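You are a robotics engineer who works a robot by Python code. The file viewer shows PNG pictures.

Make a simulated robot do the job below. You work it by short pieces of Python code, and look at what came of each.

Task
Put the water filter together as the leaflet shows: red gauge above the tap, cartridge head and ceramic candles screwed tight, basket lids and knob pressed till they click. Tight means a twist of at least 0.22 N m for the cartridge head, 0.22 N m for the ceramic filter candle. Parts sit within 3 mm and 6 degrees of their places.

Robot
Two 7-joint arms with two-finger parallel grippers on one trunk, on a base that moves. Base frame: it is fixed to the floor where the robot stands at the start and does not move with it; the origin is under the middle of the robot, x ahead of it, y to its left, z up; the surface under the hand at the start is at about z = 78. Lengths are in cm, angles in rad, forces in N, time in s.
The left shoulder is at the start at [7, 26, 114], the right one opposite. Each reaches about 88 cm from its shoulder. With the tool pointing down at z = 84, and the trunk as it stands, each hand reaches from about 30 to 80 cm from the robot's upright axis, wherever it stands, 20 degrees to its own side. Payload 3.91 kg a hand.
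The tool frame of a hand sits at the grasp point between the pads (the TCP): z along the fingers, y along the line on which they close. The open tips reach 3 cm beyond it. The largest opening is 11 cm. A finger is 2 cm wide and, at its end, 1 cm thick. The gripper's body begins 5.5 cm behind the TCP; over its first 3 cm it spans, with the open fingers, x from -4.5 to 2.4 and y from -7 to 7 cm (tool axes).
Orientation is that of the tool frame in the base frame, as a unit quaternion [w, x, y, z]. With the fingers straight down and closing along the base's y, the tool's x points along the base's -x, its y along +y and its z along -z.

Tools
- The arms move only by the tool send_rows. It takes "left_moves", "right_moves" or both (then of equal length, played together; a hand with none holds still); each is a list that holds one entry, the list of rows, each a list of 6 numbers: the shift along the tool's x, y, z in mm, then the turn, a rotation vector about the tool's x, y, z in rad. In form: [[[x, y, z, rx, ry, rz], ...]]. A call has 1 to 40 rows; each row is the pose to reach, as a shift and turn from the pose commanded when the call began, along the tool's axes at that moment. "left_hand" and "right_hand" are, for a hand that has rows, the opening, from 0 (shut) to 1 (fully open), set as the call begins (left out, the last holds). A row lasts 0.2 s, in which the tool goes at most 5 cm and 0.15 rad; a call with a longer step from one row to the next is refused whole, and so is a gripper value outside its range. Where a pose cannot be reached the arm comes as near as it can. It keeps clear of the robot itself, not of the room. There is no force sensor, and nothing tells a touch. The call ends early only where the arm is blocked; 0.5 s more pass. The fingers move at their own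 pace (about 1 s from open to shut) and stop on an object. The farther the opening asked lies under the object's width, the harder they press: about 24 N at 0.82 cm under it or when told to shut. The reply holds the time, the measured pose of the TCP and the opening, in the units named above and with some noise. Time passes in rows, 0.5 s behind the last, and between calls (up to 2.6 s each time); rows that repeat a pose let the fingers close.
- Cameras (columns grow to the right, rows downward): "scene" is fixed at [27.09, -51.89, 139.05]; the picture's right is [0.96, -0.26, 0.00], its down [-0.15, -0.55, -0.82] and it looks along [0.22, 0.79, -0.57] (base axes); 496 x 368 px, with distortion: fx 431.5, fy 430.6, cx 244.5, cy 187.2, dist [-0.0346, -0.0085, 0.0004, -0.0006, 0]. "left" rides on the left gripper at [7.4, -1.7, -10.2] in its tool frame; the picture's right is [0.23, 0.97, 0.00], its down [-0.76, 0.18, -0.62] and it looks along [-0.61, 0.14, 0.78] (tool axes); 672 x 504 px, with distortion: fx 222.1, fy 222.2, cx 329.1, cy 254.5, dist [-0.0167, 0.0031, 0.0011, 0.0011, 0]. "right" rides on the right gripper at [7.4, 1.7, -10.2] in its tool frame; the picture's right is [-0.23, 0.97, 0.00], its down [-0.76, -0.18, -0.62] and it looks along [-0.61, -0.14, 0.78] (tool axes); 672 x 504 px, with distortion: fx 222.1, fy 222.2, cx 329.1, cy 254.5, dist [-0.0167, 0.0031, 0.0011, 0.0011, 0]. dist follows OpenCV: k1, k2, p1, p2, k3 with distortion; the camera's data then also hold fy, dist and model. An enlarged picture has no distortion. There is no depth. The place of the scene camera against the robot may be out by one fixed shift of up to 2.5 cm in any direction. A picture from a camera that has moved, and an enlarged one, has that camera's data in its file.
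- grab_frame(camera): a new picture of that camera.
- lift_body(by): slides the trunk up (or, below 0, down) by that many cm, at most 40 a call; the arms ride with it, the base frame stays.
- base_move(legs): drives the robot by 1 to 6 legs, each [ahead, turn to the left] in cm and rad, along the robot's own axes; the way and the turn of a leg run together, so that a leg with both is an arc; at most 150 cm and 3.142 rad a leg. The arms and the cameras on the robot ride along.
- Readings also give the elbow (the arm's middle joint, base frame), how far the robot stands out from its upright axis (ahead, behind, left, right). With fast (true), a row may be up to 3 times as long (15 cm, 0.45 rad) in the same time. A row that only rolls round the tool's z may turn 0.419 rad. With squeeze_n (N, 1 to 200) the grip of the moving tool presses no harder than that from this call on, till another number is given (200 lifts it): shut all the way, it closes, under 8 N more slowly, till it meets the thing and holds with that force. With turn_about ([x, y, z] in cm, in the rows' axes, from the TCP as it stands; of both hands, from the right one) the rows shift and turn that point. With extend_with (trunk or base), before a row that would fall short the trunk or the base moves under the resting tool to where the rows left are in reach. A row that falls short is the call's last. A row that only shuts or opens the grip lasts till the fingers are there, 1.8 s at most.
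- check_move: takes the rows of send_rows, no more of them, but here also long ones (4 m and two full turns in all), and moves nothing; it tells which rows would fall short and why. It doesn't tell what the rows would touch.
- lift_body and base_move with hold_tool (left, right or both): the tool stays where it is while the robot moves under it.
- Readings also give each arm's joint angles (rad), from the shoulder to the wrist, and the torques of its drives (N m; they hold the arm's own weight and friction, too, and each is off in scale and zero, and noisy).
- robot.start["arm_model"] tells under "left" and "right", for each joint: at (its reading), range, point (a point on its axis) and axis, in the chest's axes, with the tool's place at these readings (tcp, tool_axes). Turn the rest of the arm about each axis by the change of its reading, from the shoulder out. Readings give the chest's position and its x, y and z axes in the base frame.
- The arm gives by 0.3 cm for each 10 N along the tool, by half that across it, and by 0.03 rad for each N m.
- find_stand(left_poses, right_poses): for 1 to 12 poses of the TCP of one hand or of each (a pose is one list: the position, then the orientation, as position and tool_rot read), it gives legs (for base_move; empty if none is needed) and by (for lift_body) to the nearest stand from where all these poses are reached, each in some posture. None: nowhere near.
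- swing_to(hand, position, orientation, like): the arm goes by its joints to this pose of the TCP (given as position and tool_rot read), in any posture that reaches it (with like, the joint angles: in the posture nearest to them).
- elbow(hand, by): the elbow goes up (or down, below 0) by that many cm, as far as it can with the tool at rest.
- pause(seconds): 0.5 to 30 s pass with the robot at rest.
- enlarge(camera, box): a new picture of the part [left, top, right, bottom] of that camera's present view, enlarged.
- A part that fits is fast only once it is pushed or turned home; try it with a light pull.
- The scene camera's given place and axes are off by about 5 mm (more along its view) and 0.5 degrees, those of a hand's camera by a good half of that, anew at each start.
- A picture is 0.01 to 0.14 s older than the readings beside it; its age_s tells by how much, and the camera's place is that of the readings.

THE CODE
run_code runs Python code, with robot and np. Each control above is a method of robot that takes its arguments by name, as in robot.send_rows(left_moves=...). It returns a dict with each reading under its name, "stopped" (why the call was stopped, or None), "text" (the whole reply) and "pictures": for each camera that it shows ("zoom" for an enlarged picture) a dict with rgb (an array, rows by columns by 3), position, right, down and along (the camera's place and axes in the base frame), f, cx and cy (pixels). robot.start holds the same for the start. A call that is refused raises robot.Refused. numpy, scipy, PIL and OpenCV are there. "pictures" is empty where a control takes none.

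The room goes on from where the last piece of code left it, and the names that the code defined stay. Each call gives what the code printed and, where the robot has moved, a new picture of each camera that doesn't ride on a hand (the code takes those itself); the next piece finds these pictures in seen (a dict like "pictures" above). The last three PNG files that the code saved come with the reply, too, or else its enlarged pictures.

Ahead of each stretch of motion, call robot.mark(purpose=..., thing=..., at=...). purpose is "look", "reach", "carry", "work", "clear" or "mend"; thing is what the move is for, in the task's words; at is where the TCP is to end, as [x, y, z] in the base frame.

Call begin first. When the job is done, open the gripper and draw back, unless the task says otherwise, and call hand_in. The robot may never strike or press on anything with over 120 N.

Request:
begin()

```text
The code runs in /workdir/runs/start0.
time: 0.0
left_position: [47.83, 41.54, 112.59]
left_tool_rot: [0.0, 0.0, 1.0, -0.001]
left_finger_gap: 11.03
left_joint angles: [2.583, 0.738, -2.389, 1.714, -1.459, 0.67, 2.283]
left_joint torques: [16.17, -8.96, 7.09, -2.89, -0.04, -0.03, 0.03]
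left_elbow: [24.5, 49.9, 137.67]
right_position: [31.81, -1.76, 116.56]
right_tool_rot: [0.001, 0.0, 1.0, 0.0]
right_finger_gap: 11.03
right_joint angles: [2.327, 0.094, -1.326, 2.012, -1.459, 0.803, -2.648]
right_joint torques: [14.71, 5.85, 4.96, -4.16, -0.15, -0.15, -0.03]
right_elbow: [34.15, -26.5, 140.21]
trunk travel left (down, up): [-65.0, 29.0]
robot x, y, heading: [-0.34, -0.39, -0.002]
stands out: [53.2, 28.4, 58.3, 33.8]
chest position: [-0.1, 0.06, 113.92]
chest axes: [[1.0, 0.0, -0.0001], [0.0, 1.0, -0.0002], [0.0001, 0.0002, 1.0]]
at 0 s; pictures: scene
```

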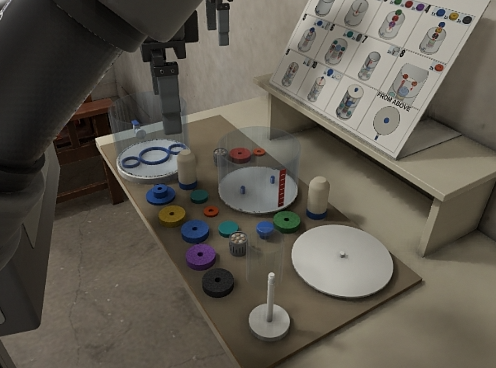

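```python
from PIL import Image
import json
print(robot.start.keys())
print({k:v for k,v in robot.start.items() if k not in ('pictures','text')})
def save(p,name,scale=1):
    im=Image.fromarray(p['rgb'].astype(np.uint8))
    if scale!=1: im=im.resize((int(im.width*scale),int(im.height*scale)),Image.LANCZOS)
    im.save(name)
def info(p): return {k:v for k,v in p.items() if k!='rgb'}
print(info(robot.start['pictures']['scene']))
L0=robot.grab_frame(camera='left')['pictures']['left']; R0=robot.grab_frame(camera='right')['pictures']['right']
save(L0,'L0.png',1.5); save(R0,'R0.png',1.5)
print(info(L0),info(R0))
z=robot.enlarge(camera='scene',box=[266,0,496,170])['pictures']['zoom']; print(info(z), z['rgb'].shape); save(z,'z.png')
```

```text
dict_keys(['stopped', 'text', 'time', 'left_position', 'left_tool_rot', 'left_finger_gap', 'left_joint angles', 'left_joint torques', 'left_elbow', 'right_position', 'right_tool_rot', 'right_finger_gap', 'right_joint angles', 'right_joint torques', 'right_elbow', 'trunk travel left (down, up)', 'robot x, y, heading', 'stands out', 'chest position', 'chest axes', 'pictures', 'arm_model'])
{'stopped': None, 'time': 0.0, 'left_position': [47.83, 41.54, 112.59], 'left_tool_rot': [0.0, 0.0, 1.0, -0.001], 'left_finger_gap': 11.03, 'left_joint angles': [2.583, 0.738, -2.389, 1.714, -1.459, 0.67, 2.283], 'left_joint torques': [16.17, -8.96, 7.09, -2.89, -0.04, -0.03, 0.03], 'left_elbow': [24.5, 49.9, 137.67], 'right_position': [31.81, -1.76, 116.56], 'right_tool_rot': [0.001, 0.0, 1.0, 0.0], 'right_finger_gap': 11.03, 'right_joint angles': [2.327, 0.094, -1.326, 2.012, -1.459, 0.803, -2.648], 'right_joint torques': [14.71, 5.85, 4.96, -4.16, -0.15, -0.15, -0.03], 'right_elbow': [34.15, -26.5, 140.21], 'trunk travel left (down, up)': [-65.0, 29.0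], 'robot x, y, heading': [-0.34, -0.39, -0.002], 'stands out': [53.2, 28.4, 58.3, 33.8], 'chest position': [-0.1, 0.06, 113.92], 'chest axes': [[1.0, 0.0, -0.0001], [0.0, 1.0, -0.0002], [0.0001, 0.0002, 1.0]], 'arm_model': {'left': {'at': [2.58274, 0.73775, -2.38883, 1.71444, -1.45997, 0.6709, 2.28289], 'range': [[-1.15192, 2.96706], [-0.40143, 2.56563], [-2.56563, 2.56563], [0.03491, 2.51327], [-1.46608, 1.46608], [-2.00713, 2.00713], [-3.00197, 3.00197]], 'point': [[6.98, 18.76, 0.01], [6.98, 26.0, 0.01], [11.44, 33.63, 7.14], [24.5, 49.88, 23.77], [44.6, 37.86, 23.68], [47.74, 41.51, 17.6], [47.74, 41.51, 12.1]], 'axis': [[0.0, -1.0, -0.0002], [-0.8479, -0.0001, 0.5301], [-0.3922, -0.6726, -0.6275], [0.3194, 0.5402, -0.7786], [-0.5117, -0.5933, -0.6215], [-0.7574, 0.653, 0.0002], [0.0003, 0.0, 1.0]], 'slides': [False, False, False, False, False, False, False], 'tcp': [47.74, 41.51, -1.4], 'tool_axes': [[-1.0, -0.0005, 0.0003], [-0.0005, 1.0, 0.0], [-0.0003, 0.0, -1.0]]}, 'right': {'at': [2.32687, 0.09372, -1.32645, 2.01289, -1.45997, 0.80233, -2.64784], 'range': [[-1.15192, 2.96706], [-0.40143, 2.56563], [-2.56563, 2.56563], [0.03491, 2.51327], [-1.46608, 1.46608], [-2.00713, 2.00713], [-3.00197, 3.00197]], 'point': [[6.98, -18.8, 0.01], [6.98, -26.03, 0.0], [15.21, -27.1, 7.76], [34.08, -26.58, 26.59], [26.69, -4.37, 27.04], [31.6, -1.73, 21.66], [31.61, -1.73, 16.16]], 'axis': [[0.0, -1.0, -0.0002], [0.6862, 0.0001, -0.7275], [0.7243, -0.0937, 0.6831], [-0.6822, -0.241, 0.6903], [0.6119, 0.3286, 0.7195], [-0.4732, 0.8809, 0.0001], [0.0006, 0.0004, -1.0]], 'slides': [False, False, False, False, False, False, False], 'tcp': [31.61, -1.72, 2.66], 'tool_axes': [[-1.0, 0.0008, -0.0006], [0.0008, 1.0, 0.0004], [0.0006, 0.0004, -1.0]]}}}
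{'position': array([ 27.09, -51.89, 139.05]), 'right': array([ 0.965 , -0.2623,  0.    ]), 'down': array([-0.1497, -0.5508, -0.8211]), 'along': array([ 0.2154,  0.7923, -0.5708]), 'f': 431.5, 'cx': 244.5, 'cy': 187.2, 'fy': 430.6, 'dist': array([-0.0346, -0.0085,  0.0004, -0.0006,  0.    ]), 'model': 'radial', 'age_s': 0.074}
{'position': array([ 40.4 ,  39.89, 122.92]), 'right': array([-0.2292,  0.9733,  0.002 ]), 'down': array([0.7618, 0.1781, 0.6229]), 'along': array([ 0.6059,  0.1443, -0.7824]), 'f': 222.1, 'cx': 329.1, 'cy': 254.5, 'fy': 222.2, 'dist': array([-0.0167,  0.0031,  0.0011,  0.0011,  0.    ]), 'model': 'radial', 'age_s': 0.017} {'position': array([ 2.4250e+01, -1.0000e-02,  1.2691e+02]), 'right': array([ 0.2277,  0.9738, -0.001 ]), 'down': array([ 0.7616, -0.1776,  0.6232]), 'along': array([ 0.6067, -0.1426, -0.782 ]), 'f': 222.1, 'cx': 329.1, 'cy': 254.5, 'fy': 222.2, 'dist': array([-0.0167,  0.0031,  0.0011,  0.0011,  0.    ]), 'model': 'radial', 'age_s': 0.037}
{'position': array([ 27.09, -51.89, 139.05]), 'right': array([ 0.965 , -0.2623,  0.    ]), 'down': array([-0.1497, -0.5508, -0.8211]), 'along': array([ 0.2154,  0.7923, -0.5708]), 'f': 906.9, 'cx': -45.3, 'cy': 403.8, 'age_s': 0.074} (369, 496, 3)
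at 0 s; pictures: L0.png, R0.png, z.png
```

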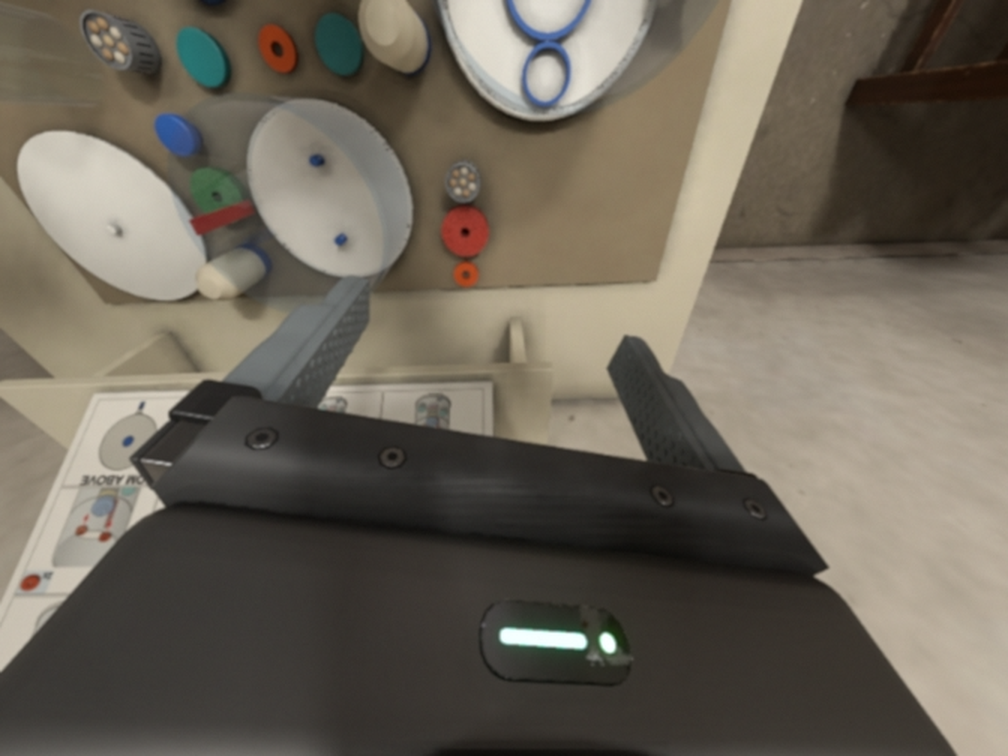

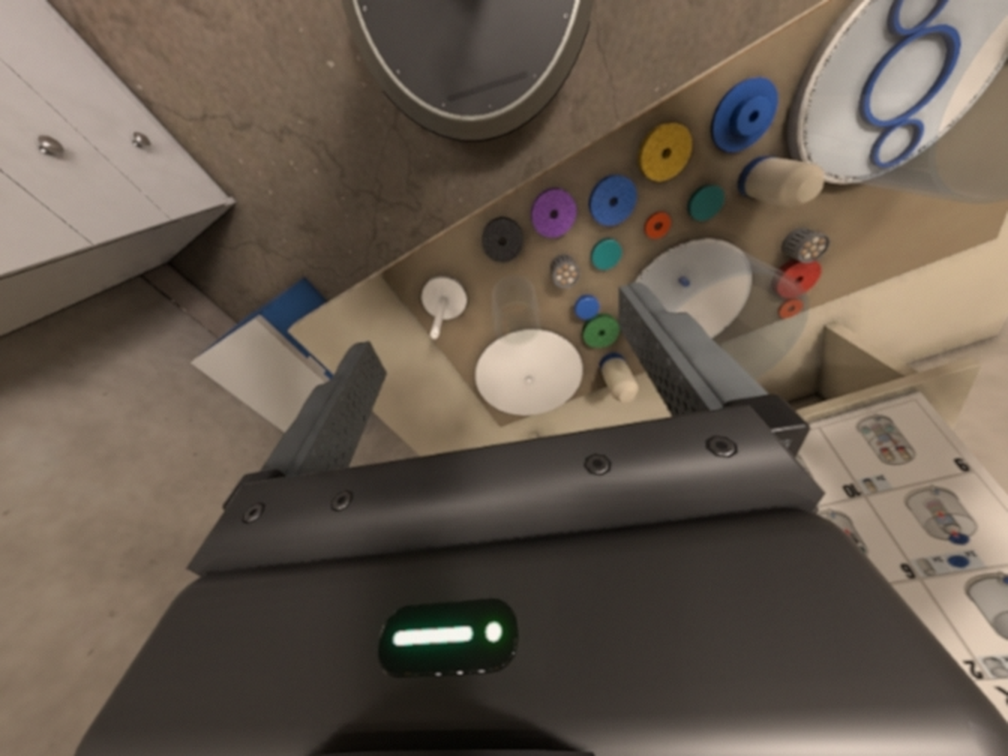

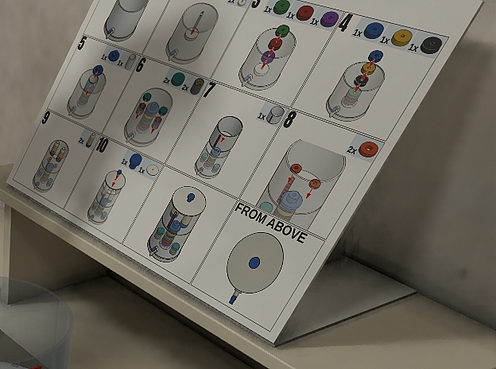

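```python
def zoom(cam,box):
    return robot.enlarge(camera=cam,box=[int(b) for b in box])['pictures']['zoom']
def mosaic(ims,cols,name,scale=1):
    h=max(i.shape[0] for i in ims); w=max(i.shape[1] for i in ims)
    rows=(len(ims)+cols-1)//cols
    M=np.zeros((rows*h,cols*w,3),np.uint8)
    for k,i in enumerate(ims):
        M[(k//cols)*h:(k//cols)*h+i.shape[0],(k%cols)*w:(k%cols)*w+i.shape[1]]=i
    save({'rgb':M},name,scale)
zs=[zoom('scene',b) for b in ([300,0,380,60],[370,0,450,60],[405,0,485,60],[290,15,370,75])]
mosaic([z['rgb'] for z in zs],2,'a.png',1.5)
zs2=[zoom('scene',b) for b in ([340,32,420,92],[375,55,455,115],[270,45,350,105],[330,80,420,150])]
mosaic([z['rgb'] for z in zs2],2,'b.png',1.5)
```

```text
at 0 s; pictures: a.png, b.png
```

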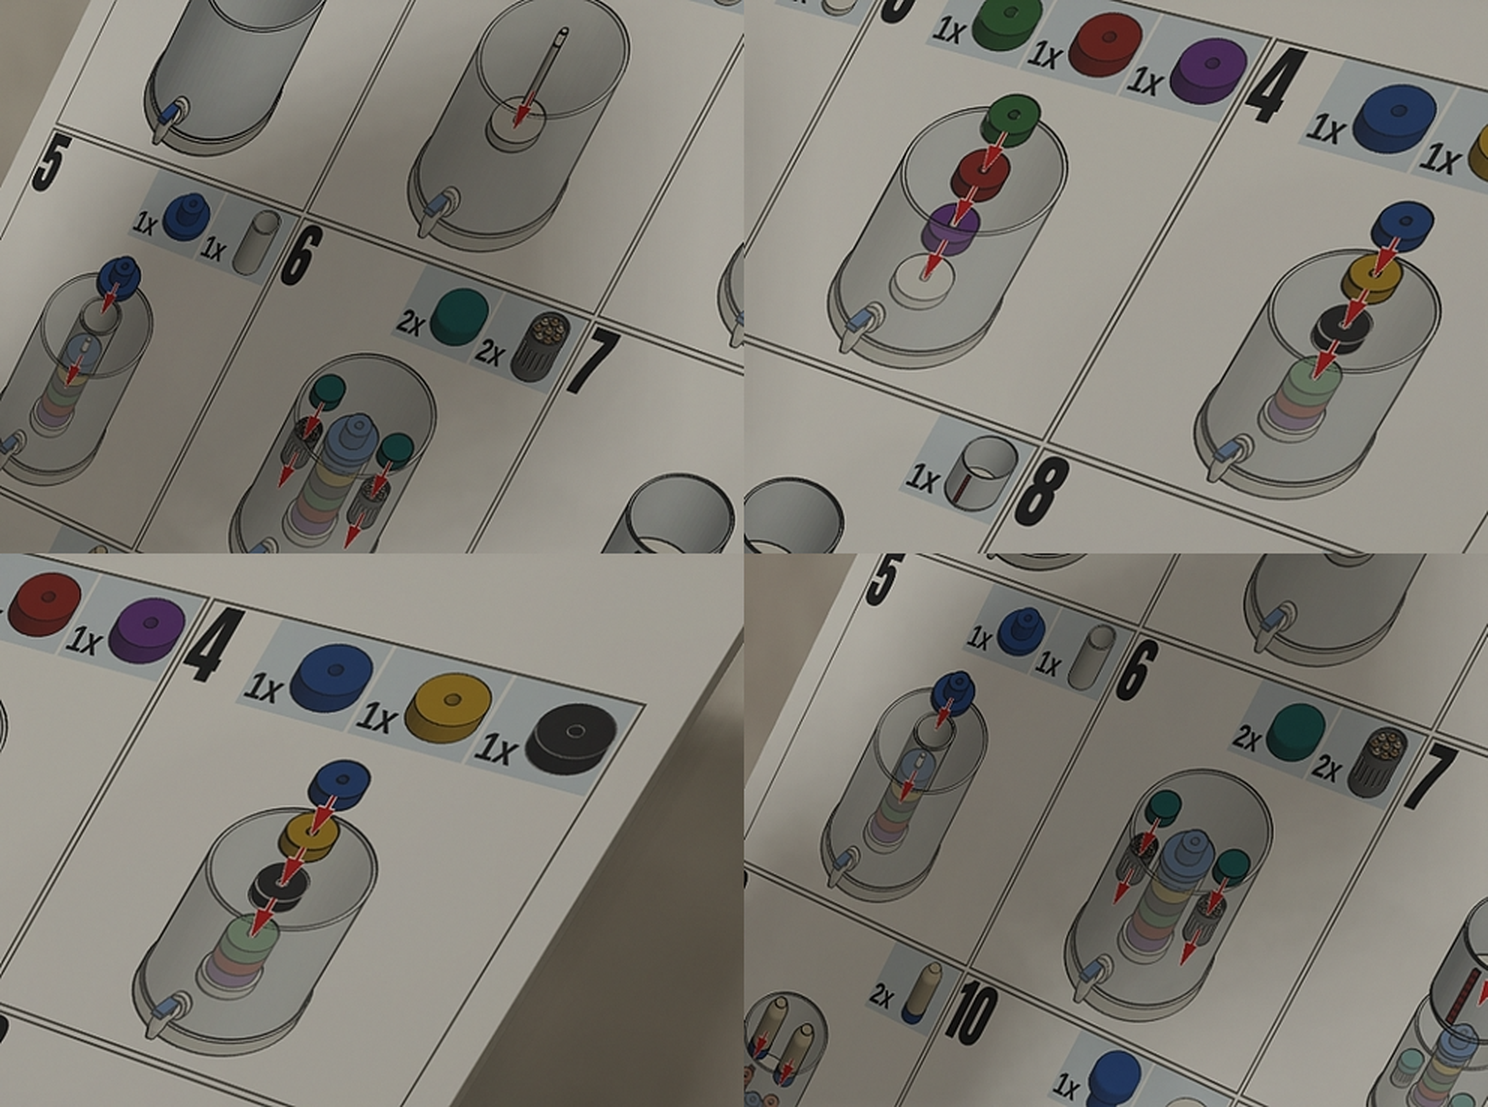

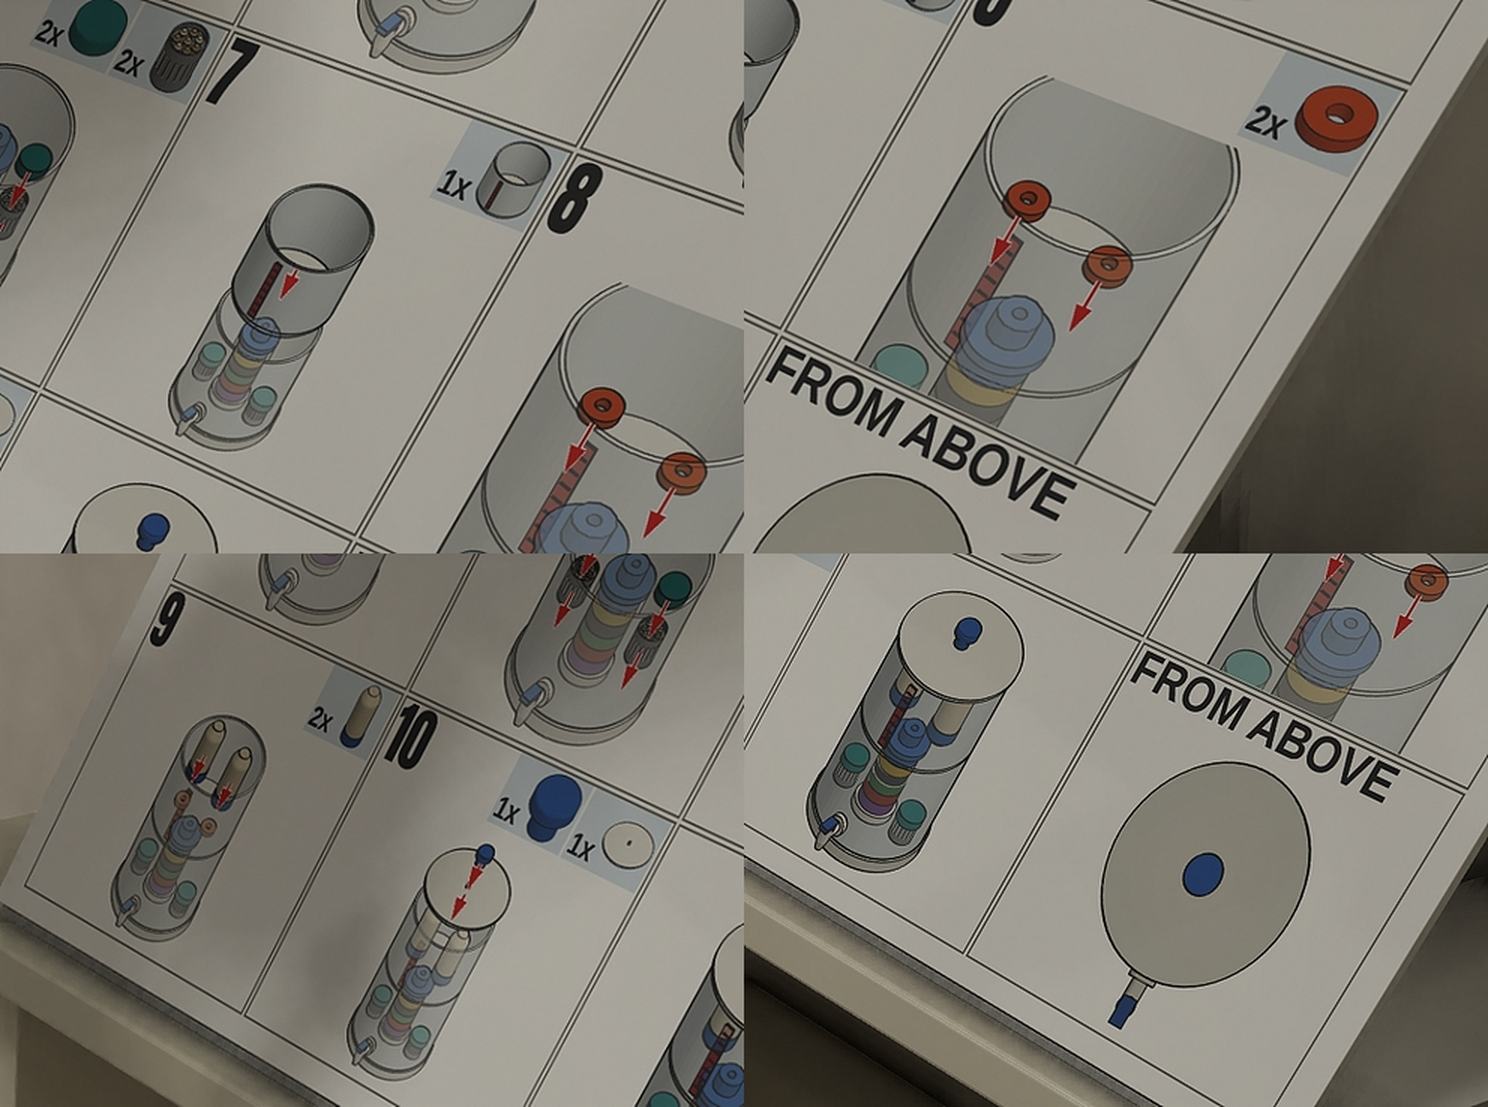

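```python
S1=[zoom('scene',b) for b in ([100,85,220,175],[105,130,225,220],[200,115,320,205],[215,160,335,250])]
mosaic([z['rgb'] for z in S1],2,'a.png',1.5)
S2=[zoom('scene',b) for b in ([140,185,260,275],[180,220,300,310],[215,255,335,345],[280,210,400,300])]
mosaic([z['rgb'] for z in S2],2,'b.png',1.5)
```

```text
at 0 s; pictures: a.png, b.png
```

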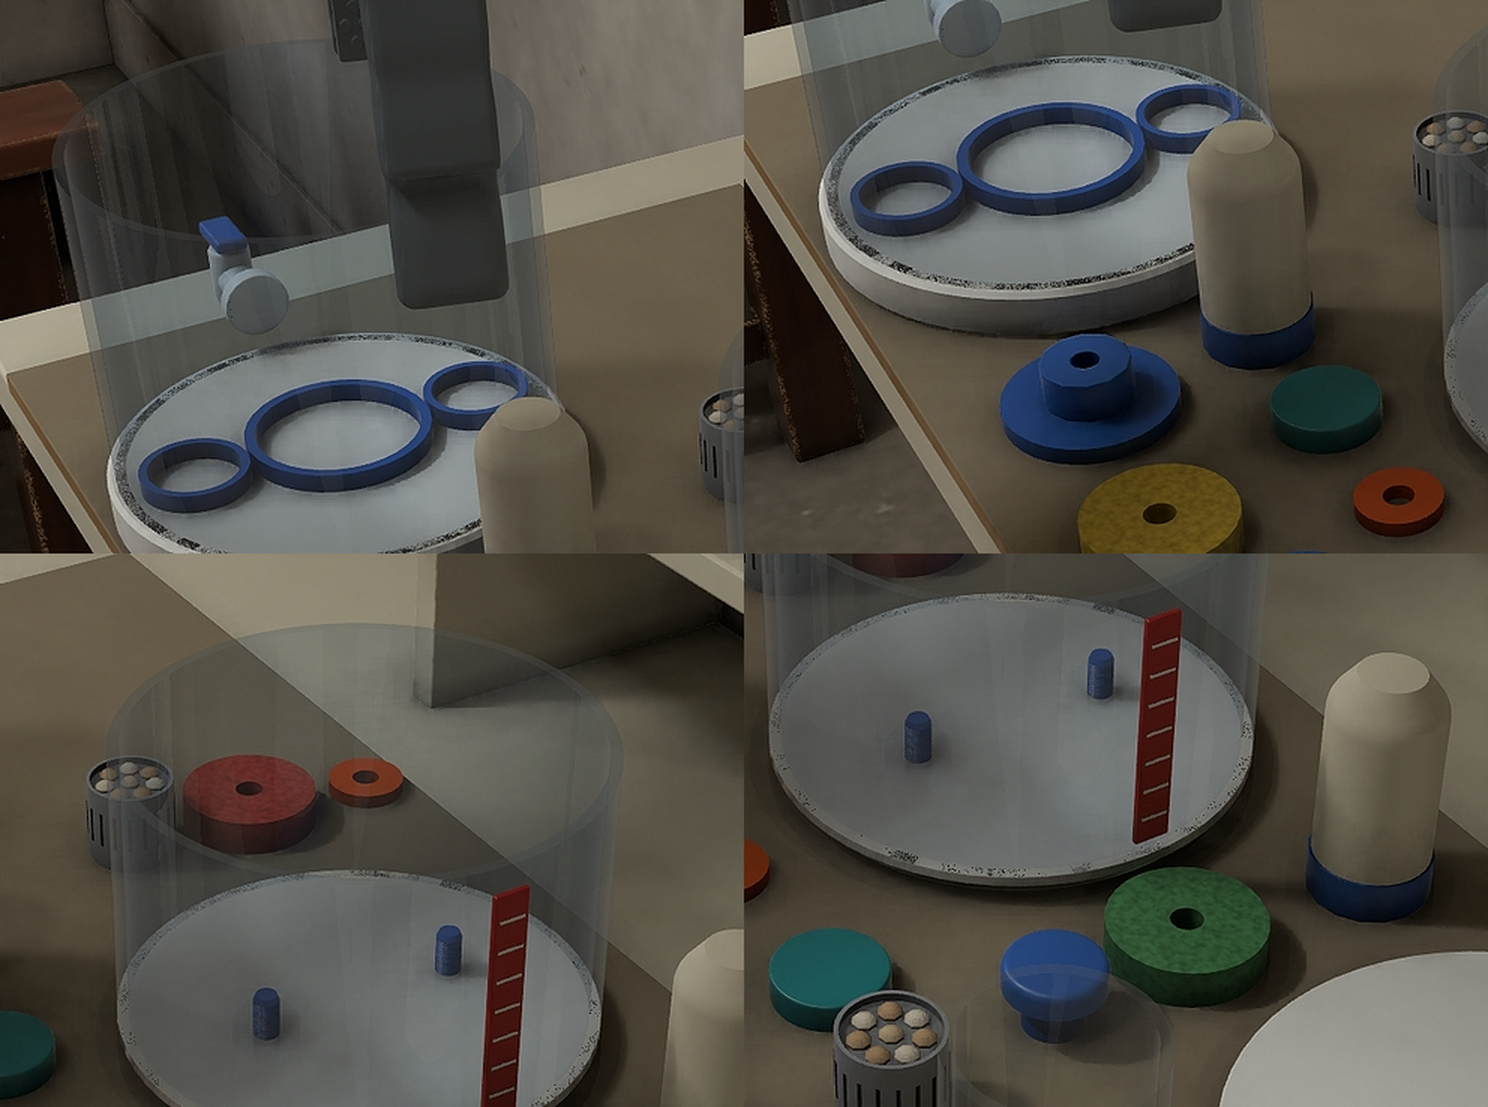

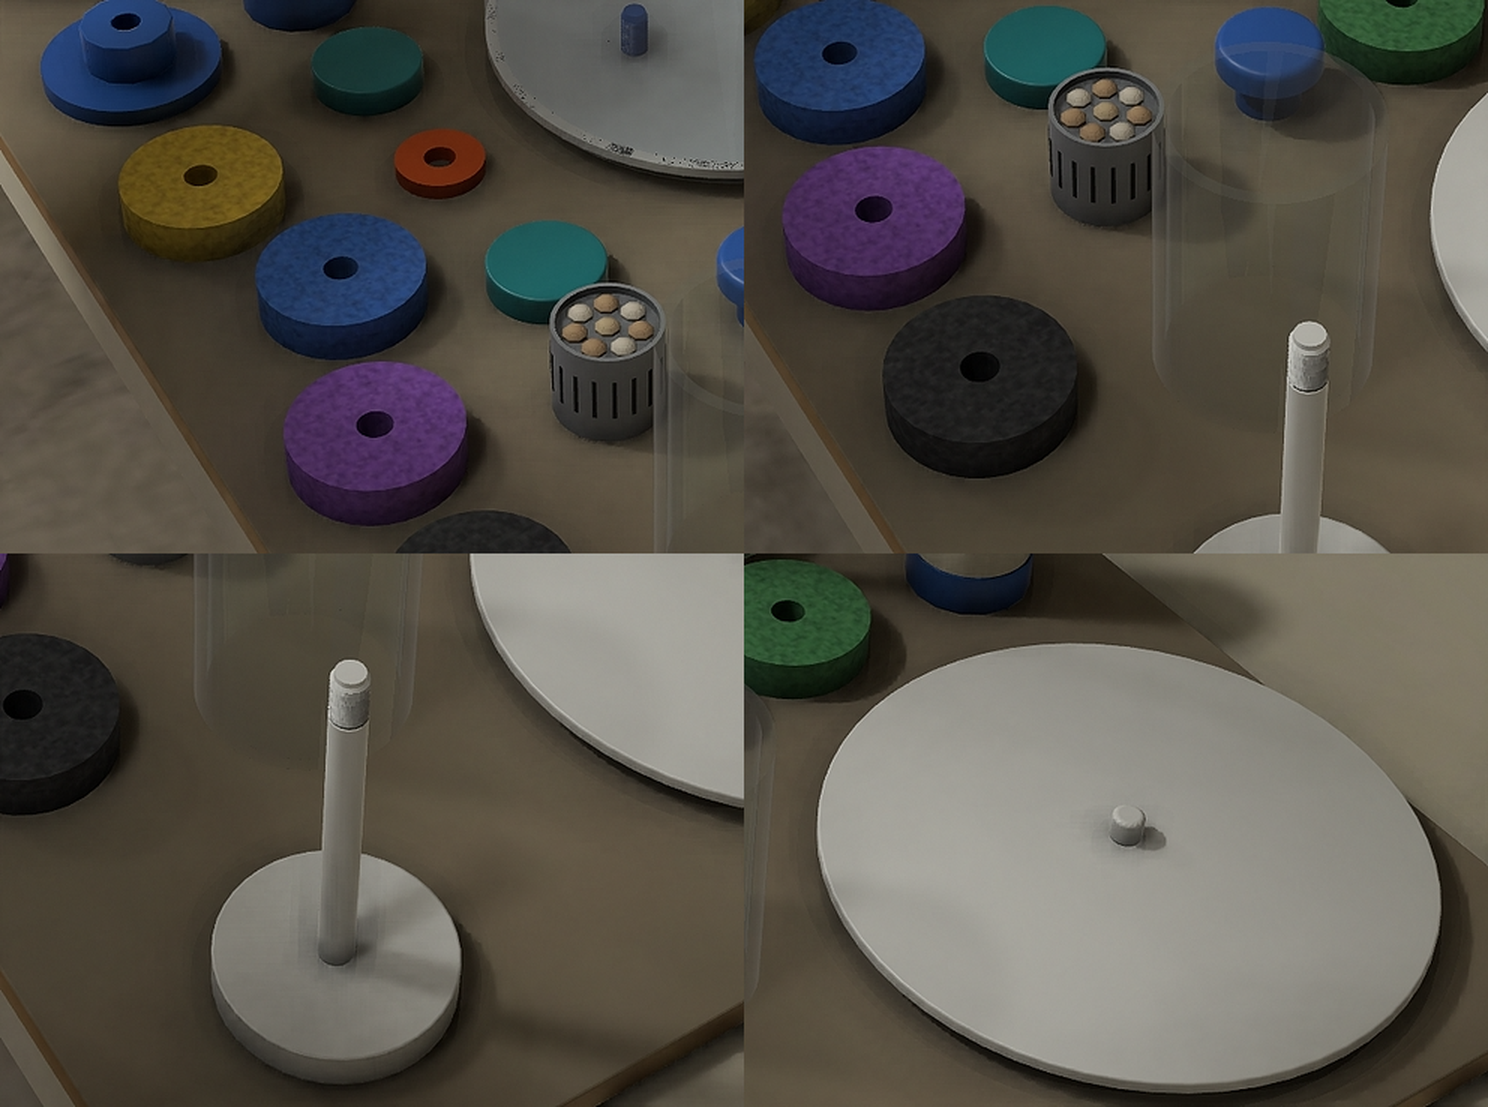

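```python
import cv2
def K(p): return np.array([[p['f'],0,p['cx']],[0,p.get('fy',p['f']),p['cy']],[0,0,1.]])
def Rm(p): return np.array([p['right'],p['down'],p['along']],float)
def ray(p,uv):
    uv=np.array(uv,float).reshape(-1,1,2)
    d=p.get('dist',np.zeros(5))
    n=cv2.undistortPoints(uv,K(p),np.array(d,float)).reshape(-1,2)
    v=np.c_[n,np.ones(len(n))]@Rm(p)
    v/=np.linalg.norm(v,axis=1,keepdims=True)
    return v[0] if len(v)==1 else v
def proj(p,X):
    X=np.array(X,float).reshape(-1,3)
    c=(X-p['position'])@Rm(p).T
    uv,_=cv2.projectPoints(c,np.zeros(3),np.zeros(3),K(p),np.array(p.get('dist',np.zeros(5)),float))
    uv=uv.reshape(-1,2)
    return uv[0] if len(uv)==1 else uv
def onz(p,uv,z):
    r=ray(p,uv); o=np.array(p['position'])
    if r.ndim==1: return o+r*(z-o[2])/r[2]
    return o+r*((z-o[2])/r[:,2])[:,None]
def tri(obs):
    A=np.zeros((3,3));b=np.zeros(3)
    for p,uv in obs:
        r=ray(p,uv);M=np.eye(3)-np.outer(r,r);A+=M;b+=M@p['position']
    X=np.linalg.solve(A,b)
    return X,[round(float(np.linalg.norm(np.cross(ray(p,uv),X-p['position']))),2) for p,uv in obs]
np.set_printoptions(precision=3,suppress=True,linewidth=150)
RZ=[zoom('right',b) for b in ([255,130,395,235],[300,190,440,295],[380,40,520,145],[400,140,560,260])]
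mosaic([z['rgb'] for z in RZ],2,'a.png',1)
LZ=[zoom('left',b) for b in ([0,0,160,120],[130,0,290,120],[280,0,440,120],[150,60,350,210])]
mosaic([z['rgb'] for z in LZ],2,'b.png',1)
print(RZ[0]['rgb'].shape)
```

```text
(506, 672, 3)
at 0 s; pictures: a.png, b.png
```

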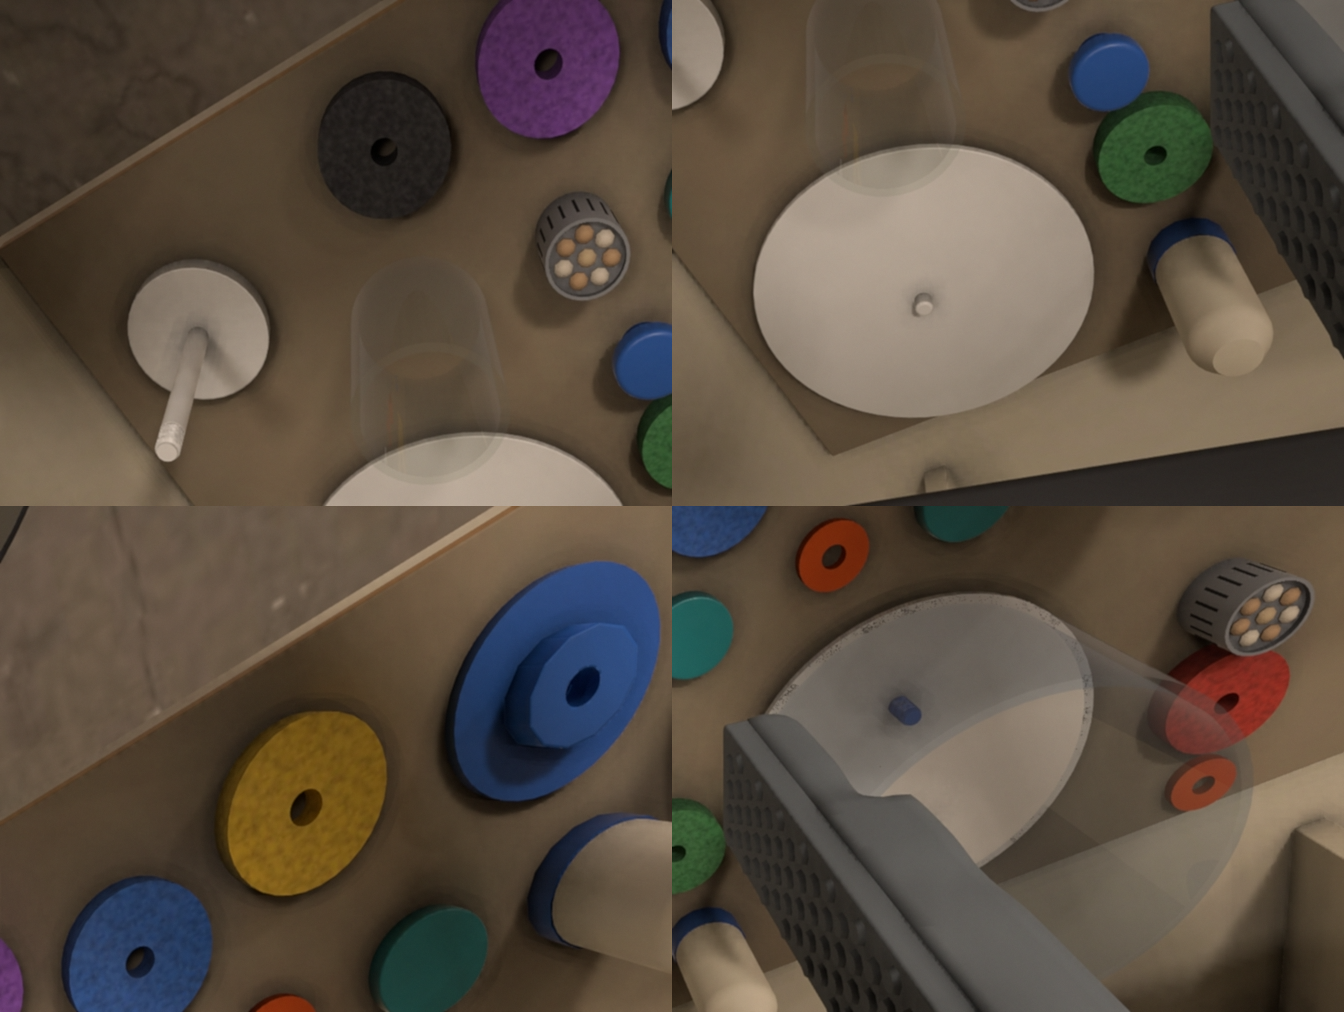

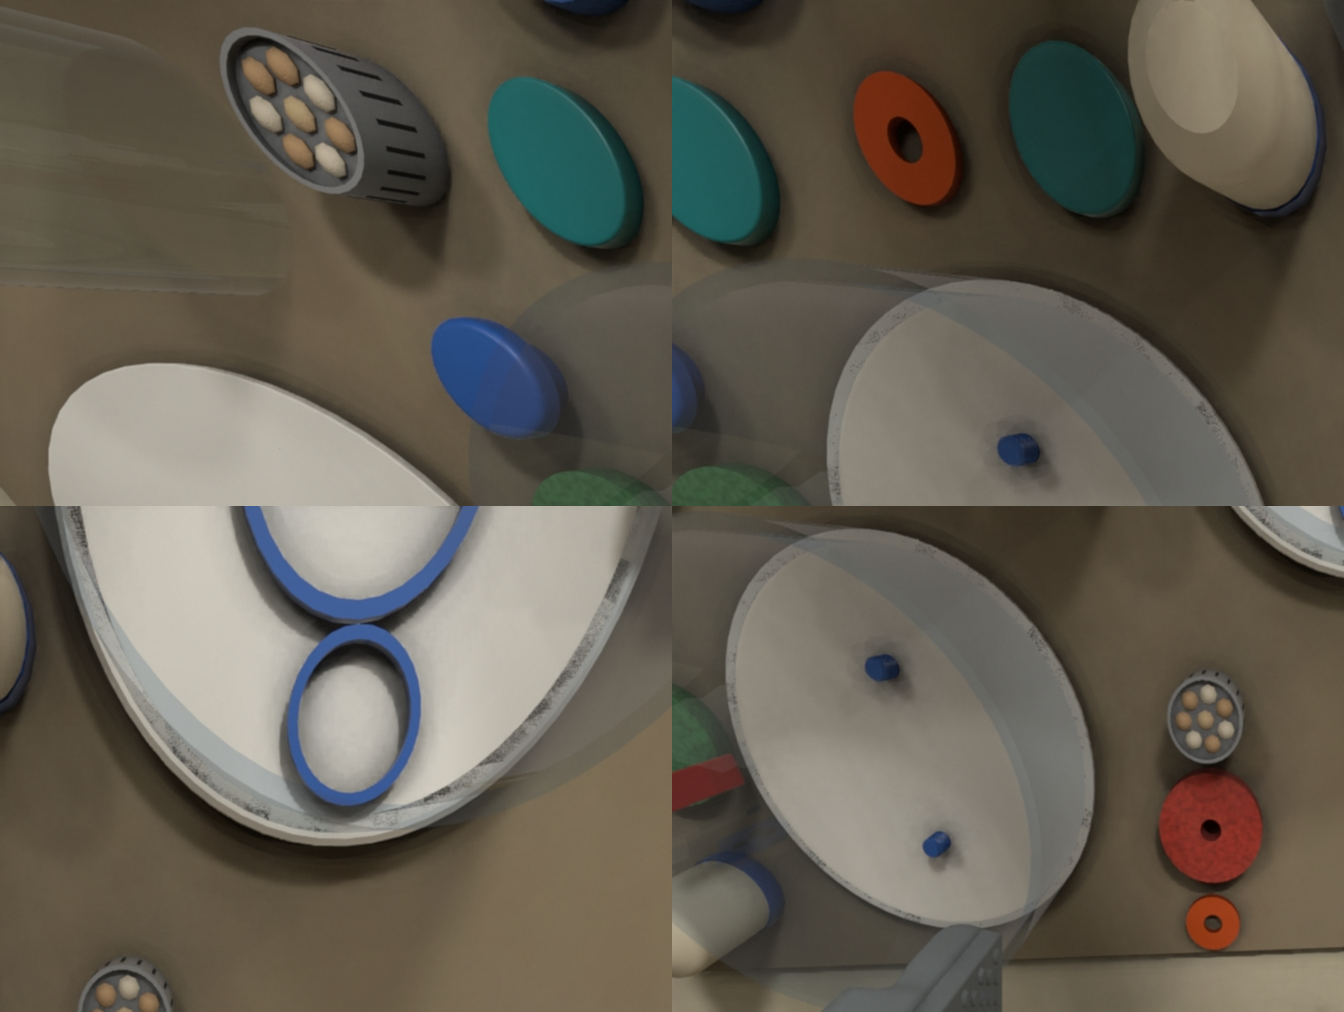

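```python
def mo(lst,x,y,scale=1,cols=2):
    h=max(p['rgb'].shape[0] for p in lst); w=max(p['rgb'].shape[1] for p in lst)
    x=(x+.5)/scale-.5;y=(y+.5)/scale-.5
    c=int(x//w);r=int(y//h)
    return (lst[r*cols+c],(x-c*w,y-r*h))
s1=lambda x,y:mo(S1,x,y,1.5); s2=lambda x,y:mo(S2,x,y,1.5); rz=lambda x,y:mo(RZ,x,y); lz=lambda x,y:mo(LZ,x,y)
F={'gasA':[s2(440,156),rz(834,556),lz(905,139)],
'gasB':[s1(365,777),rz(1203,785),lz(1213,924)],
'red':[s1(249,789),rz(1226,703),lz(1211,829)],
'basA':[s2(1105,111),rz(587,257),lz(299,114)],
'basB':[s1(128,780),rz(1270,615),lz(1206,719)],
'studA':[s1(266,995),rz(912,716),lz(874,668)],
'studB':[s1(449,932),lz(932,848)],
'black':[s2(979,367),rz(384,152)],
'purple':[s2(873,209),rz(548,63)],
'blue':[s2(340,268),rz(140,962)],
'yellow':[s2(200,176),rz(306,807)],
'head':[s2(125,21),rz(583,686)],
'green':[s1(1187,918),rz(1155,155)],
'rodtop':[s2(350,670),rz(167,451)],
'lidpin':[s2(1128,814),rz(925,308)],
'candB':[s1(1393,674),rz(1237,356)],
'candA':[s1(1241,137),lz(1191,68)],
}
for k,o in F.items():
    print(k,tri(o), tri(o[1:]) if len(o)>2 else '')
```

```text
gasA (array([39.52 , 19.282, 81.804]), [1.09, 1.38, 0.73]) (array([39.953, 18.796, 79.428]), [0.19, 0.19])
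gasB (array([56.054, 39.536, 82.333]), [1.17, 1.59, 0.61]) (array([57.471, 40.124, 79.163]), [0.12, 0.12])
red (array([50.82 , 38.552, 83.121]), [1.17, 1.58, 0.61]) (array([51.894, 39.033, 80.11 ]), [0.17, 0.17])
basA (array([42.187,  6.706, 84.303]), [0.92, 1.2, 0.77]) (array([42.719,  5.813, 82.246]), [0.18, 0.18])
basB (array([45.683, 37.582, 84.9  ]), [1.18, 1.53, 0.6]) (array([46.46 , 37.947, 82.15 ]), [0.16, 0.16])
studA (array([47.316, 22.702, 84.121]), [1.12, 1.45, 0.69]) (array([48.06 , 22.313, 81.701]), [0.16, 0.16])
studB (array([54.706, 25.731, 84.835]), [0.15, 0.15]) 
black (array([36.027, -1.717, 84.688]), [0.01, 0.01]) 
purple (array([34.256,  4.697, 85.17 ]), [0.02, 0.02]) 
blue (array([34.397, 11.273, 85.692]), [0.04, 0.04]) 
yellow (array([30.822, 16.42 , 86.185]), [0.03, 0.03]) 
head (array([29.342, 23.438, 87.818]), [0.03, 0.03]) 
green (array([52.036,  9.63 , 85.107]), [0.5, 0.5]) 
rodtop (array([ 42.002, -11.158,  93.782]), [0.19, 0.19]) 
lidpin (array([58.446, -1.964, 85.107]), [0.51, 0.51]) 
candB (array([59.124, 11.421, 91.849]), [0.73, 0.73]) 
candA (array([36.591, 31.493, 90.871]), [0.43, 0.43])
at 0 s; pictures: none, as the robot has not moved
```

```python
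from scipy.optimize import least_squares
from scipy.spatial.transform import Rotation as Rot
for p in RZ+LZ+S1[:2]: print(p['position'],p['right'],p['down'],p['along'],p['f'],p['cx'],p['cy'])
for p in S1+S2+zs+zs2: p['cam']='scene'
for p in RZ+[R0]: p['cam']='right'
for p in LZ+[L0]: p['cam']='left'
def corr(p,c):
    q=dict(p); R=Rm(p)
    q['position']=np.array(p['position'])+(c[:3]@R if p['cam']!='scene' else c[:3])
    R2=Rot.from_rotvec(c[3:6]).as_matrix()@R
    q['right'],q['down'],q['along']=R2
    return q
names=list(F)
def res(x):
    C={'scene':x[:6],'left':x[6:12],'right':x[12:18]}
    r=[x[:3]/2.0,x[3:6]/0.007,x[6:9]/0.2,x[9:12]/0.004,x[12:15]/0.2,x[15:18]/0.004]
    for i,k in enumerate(names):
        X=x[18+3*i:21+3*i]
        for p,uv in F[k]:
            r.append((proj(corr(p,C[p['cam']]),X)-uv)/1.5)
    return np.concatenate(r)
x0=np.r_[np.zeros(18),np.concatenate([tri(F[k])[0] for k in names])]
s=least_squares(res,x0,loss='soft_l1');x=s.x
print(x[:18].reshape(3,6)); print(np.abs(s.fun).max())
for i,k in enumerate(names): print(k,x[18+3*i:21+3*i])
CAL={'scene':x[:6].copy(),'left':x[6:12].copy(),'right':x[12:18].copy()}
```

```text
[ 24.25  -0.01 126.91] [ 0.228  0.974 -0.001] [ 0.762 -0.178  0.623] [ 0.607 -0.143 -0.782] 1057.6 356.4 598.2
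[ 24.25  -0.01 126.91] [ 0.228  0.974 -0.001] [ 0.762 -0.178  0.623] [ 0.607 -0.143 -0.782] 1062.0 139.4 310.9
[ 24.25  -0.01 126.91] [ 0.228  0.974 -0.001] [ 0.762 -0.178  0.623] [ 0.607 -0.143 -0.782] 1029.9 -233.1 1016.1
[ 24.25  -0.01 126.91] [ 0.228  0.974 -0.001] [ 0.762 -0.178  0.623] [ 0.607 -0.143 -0.782] 913.5 -291.9 481.2
[ 40.4   39.89 122.92] [-0.229  0.973  0.002] [0.762 0.178 0.623] [ 0.606  0.144 -0.782] 894.3 1365.0 1056.3
[ 40.4   39.89 122.92] [-0.229  0.973  0.002] [0.762 0.178 0.623] [ 0.606  0.144 -0.782] 889.8 825.8 1048.9
[ 40.4   39.89 122.92] [-0.229  0.973  0.002] [0.762 0.178 0.623] [ 0.606  0.144 -0.782] 901.1 209.6 1055.1
[ 40.4   39.89 122.92] [-0.229  0.973  0.002] [0.762 0.178 0.623] [ 0.606  0.144 -0.782] 726.6 601.5 651.1
[ 27.09 -51.89 139.05] [ 0.965 -0.262  0.   ] [-0.15  -0.551 -0.821] [ 0.215  0.792 -0.571] 1752.9 592.8 418.6
[ 27.09 -51.89 139.05] [ 0.965 -0.262  0.   ] [-0.15  -0.551 -0.821] [ 0.215  0.792 -0.571] 1757.6 572.8 234.4
[[ 0.817 -1.394 -1.406  0.01   0.    -0.   ]
 [-0.08   0.024  0.099  0.001 -0.     0.002]
 [ 0.044 -0.045 -0.15  -0.001 -0.003 -0.002]]
1.4383621168582728
gasA [39.972 18.94  79.738]
gasB [57.206 40.075 79.787]
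red [51.738 39.01  80.656]
basA [42.746  5.986 82.414]
basB [46.375 37.955 82.591]
studA [48.019 22.458 82.059]
studB [55.759 24.659 82.053]
black [37.042 -1.637 80.583]
purple [35.235  5.475 80.595]
blue [35.497 12.94  80.605]
yellow [31.661 19.008 80.56 ]
head [30.102 27.626 81.454]
green [54.295 10.782 80.668]
rodtop [ 43.223 -11.931  90.869]
lidpin [60.646 -1.958 81.458]
candB [61.749 12.591 88.099]
candA [36.895 30.627 88.121]
at 0 s; pictures: none, as the robot has not moved
```

```python
BASE={'scene':dict(robot.start['pictures']['scene'],cam='scene'),'left':L0,'right':R0}
def cp(p): return corr(p,CAL[p['cam']])
def grab(cam):
    p=robot.grab_frame(camera=cam)['pictures'][cam]; p['cam']=cam; BASE[cam]=p; return p
def zat(cam,X,half):
    b=cp(BASE[cam]); X=np.array(X,float)
    pts=proj(b,[X+half*np.array(v) for v in ([1,0,0],[-1,0,0],[0,1,0],[0,-1,0],[0,0,.7],[0,0,-.7],[.7,.7,0],[-.7,.7,0],[.7,-.7,0],[-.7,-.7,0])])
    H,W=b['rgb'].shape[:2]
    lo=pts.min(0);hi=pts.max(0);c=(lo+hi)/2
    w=max(hi[0]-lo[0],(hi[1]-lo[1])*W/H,W/6); w=min(w,W); h=w*H/W
    x0=np.clip(c[0]-w/2,0,W-w);y0=np.clip(c[1]-h/2,0,H-h)
    p=zoom(cam,[round(x0),round(y0),round(x0+w),round(y0+h)]); p['cam']=cam
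    return p
def circ(c,r,n=180,a0=0,a1=2*np.pi):
    a=np.linspace(a0,a1,n); return np.c_[c[0]+r*np.cos(a),c[1]+r*np.sin(a),np.full(n,c[2])]
def enh(rgb,lo=1,hi=99):
    a,b=np.percentile(rgb,[lo,hi]); return np.clip((rgb.astype(float)-a)/(b-a)*255,0,255).astype(np.uint8)
def draw(p,circles=(),pts=(),sc=1.0,e=False,dots=True,raw=False):
    im=np.ascontiguousarray(enh(p['rgb']) if e else p['rgb'].astype(np.uint8))
    if sc!=1: im=cv2.resize(im,None,fx=sc,fy=sc,interpolation=cv2.INTER_CUBIC)
    else: im=im.copy()
    q=p if raw else cp(p)
    for c in circles:
        uv=(proj(q,circ(c[:3],c[3],60))+.5)*sc-.5
        for u in uv:
            if np.all(np.abs(u)<5000): cv2.circle(im,(int(u[0]*16),int(u[1]*16)),14,(0,255,0),-1,cv2.LINE_AA,4)
    for X in pts:
        u=(proj(q,X)+.5)*sc-.5
        if np.all(np.abs(u)<5000): cv2.drawMarker(im,(int(round(u[0])),int(round(u[1]))),(255,0,255),cv2.MARKER_CROSS,10,1)
    return im
T1=[zat('scene',[31,42,85],15),zat('right',[31,42,85],14),zat('scene',[52,23.5,85],14),zat('right',[52,23.5,85],13)]
mosaic([cv2.resize(enh(p['rgb']),None,fx=672/p['rgb'].shape[1],fy=672/p['rgb'].shape[1],interpolation=cv2.INTER_CUBIC) for p in T1],2,'a.png')
print(onz(cp(S1[0]),s1(338,427)[1],81),onz(cp(S1[0]),s1(195,467)[1],81),onz(cp(S1[0]),s1(476,388)[1],81))
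```

```text
[30.39  43.699 81.   ] [24.465 42.043 81.   ] [36.39  45.408 81.   ]
at 0 s; pictures: a.png
```

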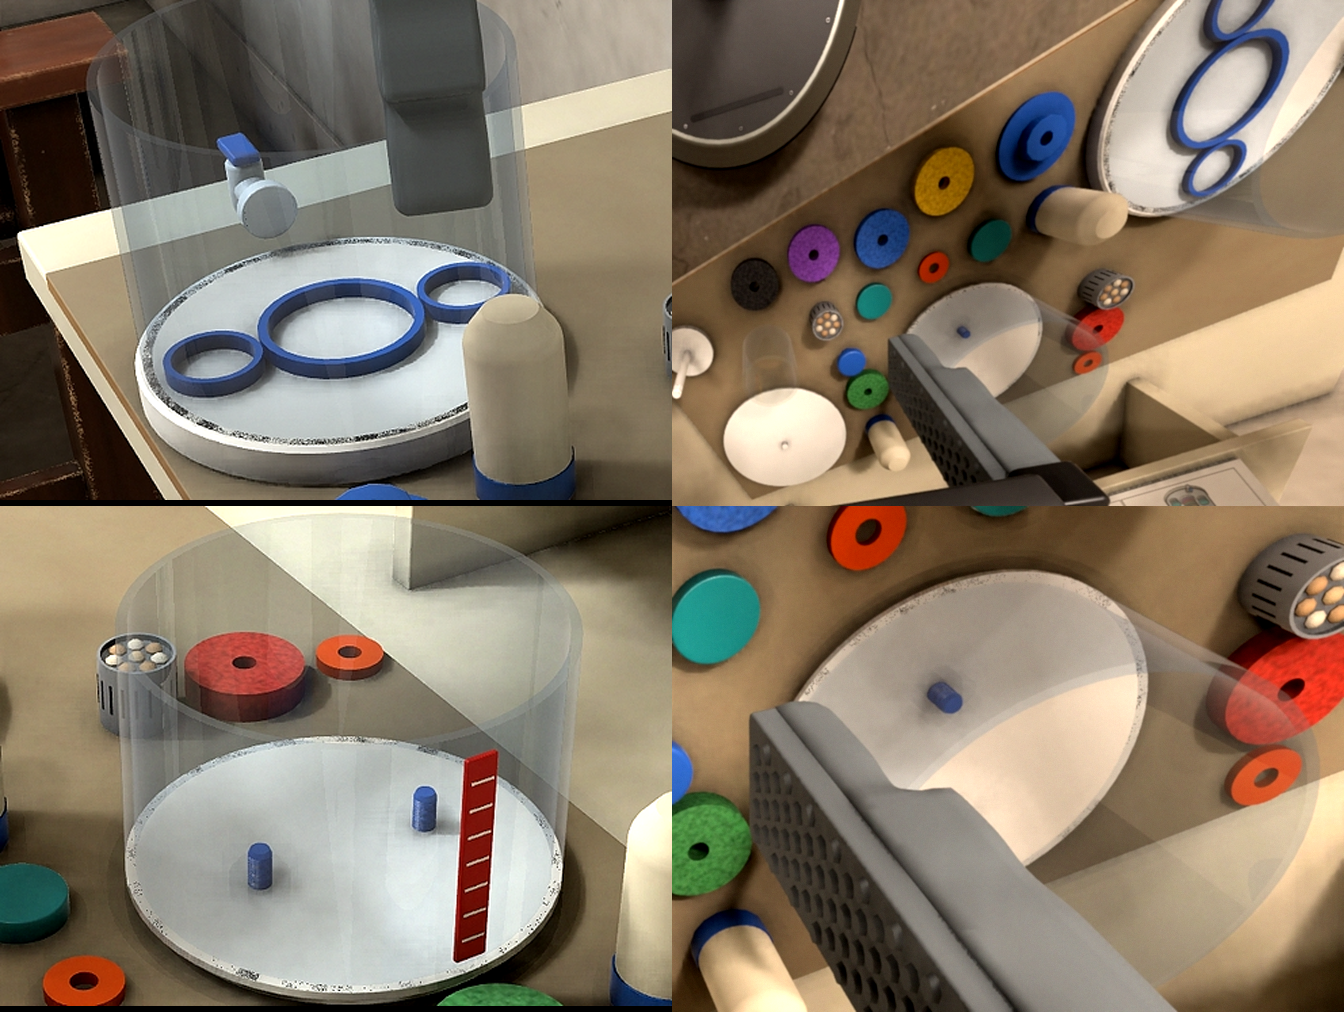

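```python
from scipy.ndimage import map_coordinates, gaussian_filter
def fitpts(obs,c0,fix=None):
    # obs: list of (pic,uv) lying on a horizontal circle
    c0=np.array(c0,float); free=[i for i in range(4) if not fix or i not in fix]
    qs=[(cp(p),uv) for p,uv in obs]
    def r(v):
        c=c0.copy();c[free]=v
        return np.array([np.linalg.norm(onz(q,uv,c[2])[:2]-c[:2])-c[3] for q,uv in qs])
    s=least_squares(r,c0[free]);c=c0.copy();c[free]=s.x
    return c,np.abs(s.fun).max()
def edges(p,c,w=5,n=90,arc=None,sig=1.0,raw=False,pol=0):
    q=p if raw else cp(p)
    a=np.linspace(0,2*np.pi,n,endpoint=False) if arc is None else np.linspace(arc[0],arc[1],n)
    P=lambda a,r:np.c_[c[0]+r*np.cos(a),c[1]+r*np.sin(a),np.full(len(a),c[2])]
    uv=proj(q,P(a,c[3])); t=proj(q,P(a+1e-3,c[3]))-uv; t/=np.linalg.norm(t,axis=1,keepdims=True)
    nn=np.c_[t[:,1],-t[:,0]]; sg=np.sign(np.sum(nn*(proj(q,P(a,c[3]+.01))-uv),axis=1)); nn*=sg[:,None]
    if '_g' not in p or p.get('_sig')!=sig: p['_g']=gaussian_filter(np.sqrt(p['rgb'].astype(float)),(sig,sig,0)); p['_sig']=sig
    g=p['_g'];H,W=g.shape[:2]
    s=np.arange(-w,w+.01,.25);out=[]
    for u,v,tt in zip(uv,nn,t):
        pts=u+s[:,None]*v
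        if pts[:,0].min()<2 or pts[:,0].max()>W-3 or pts[:,1].min()<2 or pts[:,1].max()>H-3: continue
        prof=np.mean([[map_coordinates(g[:,:,k],[pts[:,1]+o*tt[1],pts[:,0]+o*tt[0]],order=1) for k in range(3)] for o in (-1.5,0,1.5)],axis=0)
        gr=np.gradient(prof,axis=1)
        d=np.linalg.norm(gr,axis=0) if pol==0 else np.maximum(0,pol*gr.sum(0))
        d=gaussian_filter(d,2)
        i=d.argmax()
        if 1<i<len(s)-2: out.append(u+s[i]*v)
    return np.array(out).reshape(-1,2)
def cres(q,c,E):
    # pixel distance of edge points E from circle c
    X=onz(q,E,c[2]).reshape(-1,3); d=X[:,:2]-c[:2]; a=np.arctan2(d[:,1],d[:,0])
    P=lambda a:np.c_[c[0]+c[3]*np.cos(a),c[1]+c[3]*np.sin(a),np.full(len(a),c[2])]
    u=proj(q,P(a)).reshape(-1,2);t=proj(q,P(a+1e-3)).reshape(-1,2)-u;t/=np.linalg.norm(t,axis=1,keepdims=True)
    e=E-u; return e[:,0]*t[:,1]-e[:,1]*t[:,0]
def fitc(views,c0,fix=None,ws=(8,4,2.5),**kw):
    c=np.array(c0,float); free=[i for i in range(4) if not fix or i not in fix]
    for w in ws:
        Es=[(cp(p),edges(p,c,w,**kw)) for p in views]; Es=[(q,E) for q,E in Es if len(E)>3]
        def r(v):
            cc=c.copy();cc[free]=v
            return np.concatenate([cres(q,cc,E) for q,E in Es])
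        s=least_squares(r,c[free],loss='cauchy',f_scale=.7);c[free]=s.x
    return c,float(np.median(np.abs(s.fun)))
t1=lambda x,y:( (lambda k:(T1[k],((x%672+.5)*T1[k]['rgb'].shape[1]/672-.5,(y%506+.5)*T1[k]['rgb'].shape[1]/672-.5)))((y//506)*2+x//672))
print('upper rim',fitpts([t1(*u) for u in [(115,622),(200,540),(350,513),(500,540),(582,620),(500,716),(350,744),(200,716),(1318,800),(1290,890)]],[52,23.5,91,9]))
print('upper floor',fitpts([t1(*u) for u in [(125,860),(345,736),(563,860),(345,992),(1020,570),(1148,690),(850,645),(1100,800)]],[52,23.5,80.5,9]))
print('lower rim',fitpts([s1(*u) for u in [(52,160),(130,75),(290,40),(536,125),(270,250),(130,225)]],[30.4,43.7,95,9],fix=[0,1]))
print('lower base',fitpts([t1(*u) for u in [(136,360),(300,451),(380,238),(200,282),(1089,150),(1140,217),(1130,60)]]+[lz(330,845),lz(150,740),lz(560,715)],[30.4,43.7,80.5,9]))
```

```text
upper rim (array([52.225, 24.261, 91.105,  9.025]), np.float64(0.4088936811303654))
upper floor (array([51.964, 23.65 , 80.278,  9.053]), np.float64(0.08185292365235064))
lower rim (array([30.4  , 43.7  , 94.23 ,  9.375]), np.float64(0.42387332207221107))
lower base (array([30.404, 41.917, 81.074,  9.463]), np.float64(0.5643489871042568))
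at 0 s; pictures: none, as the robot has not moved
```

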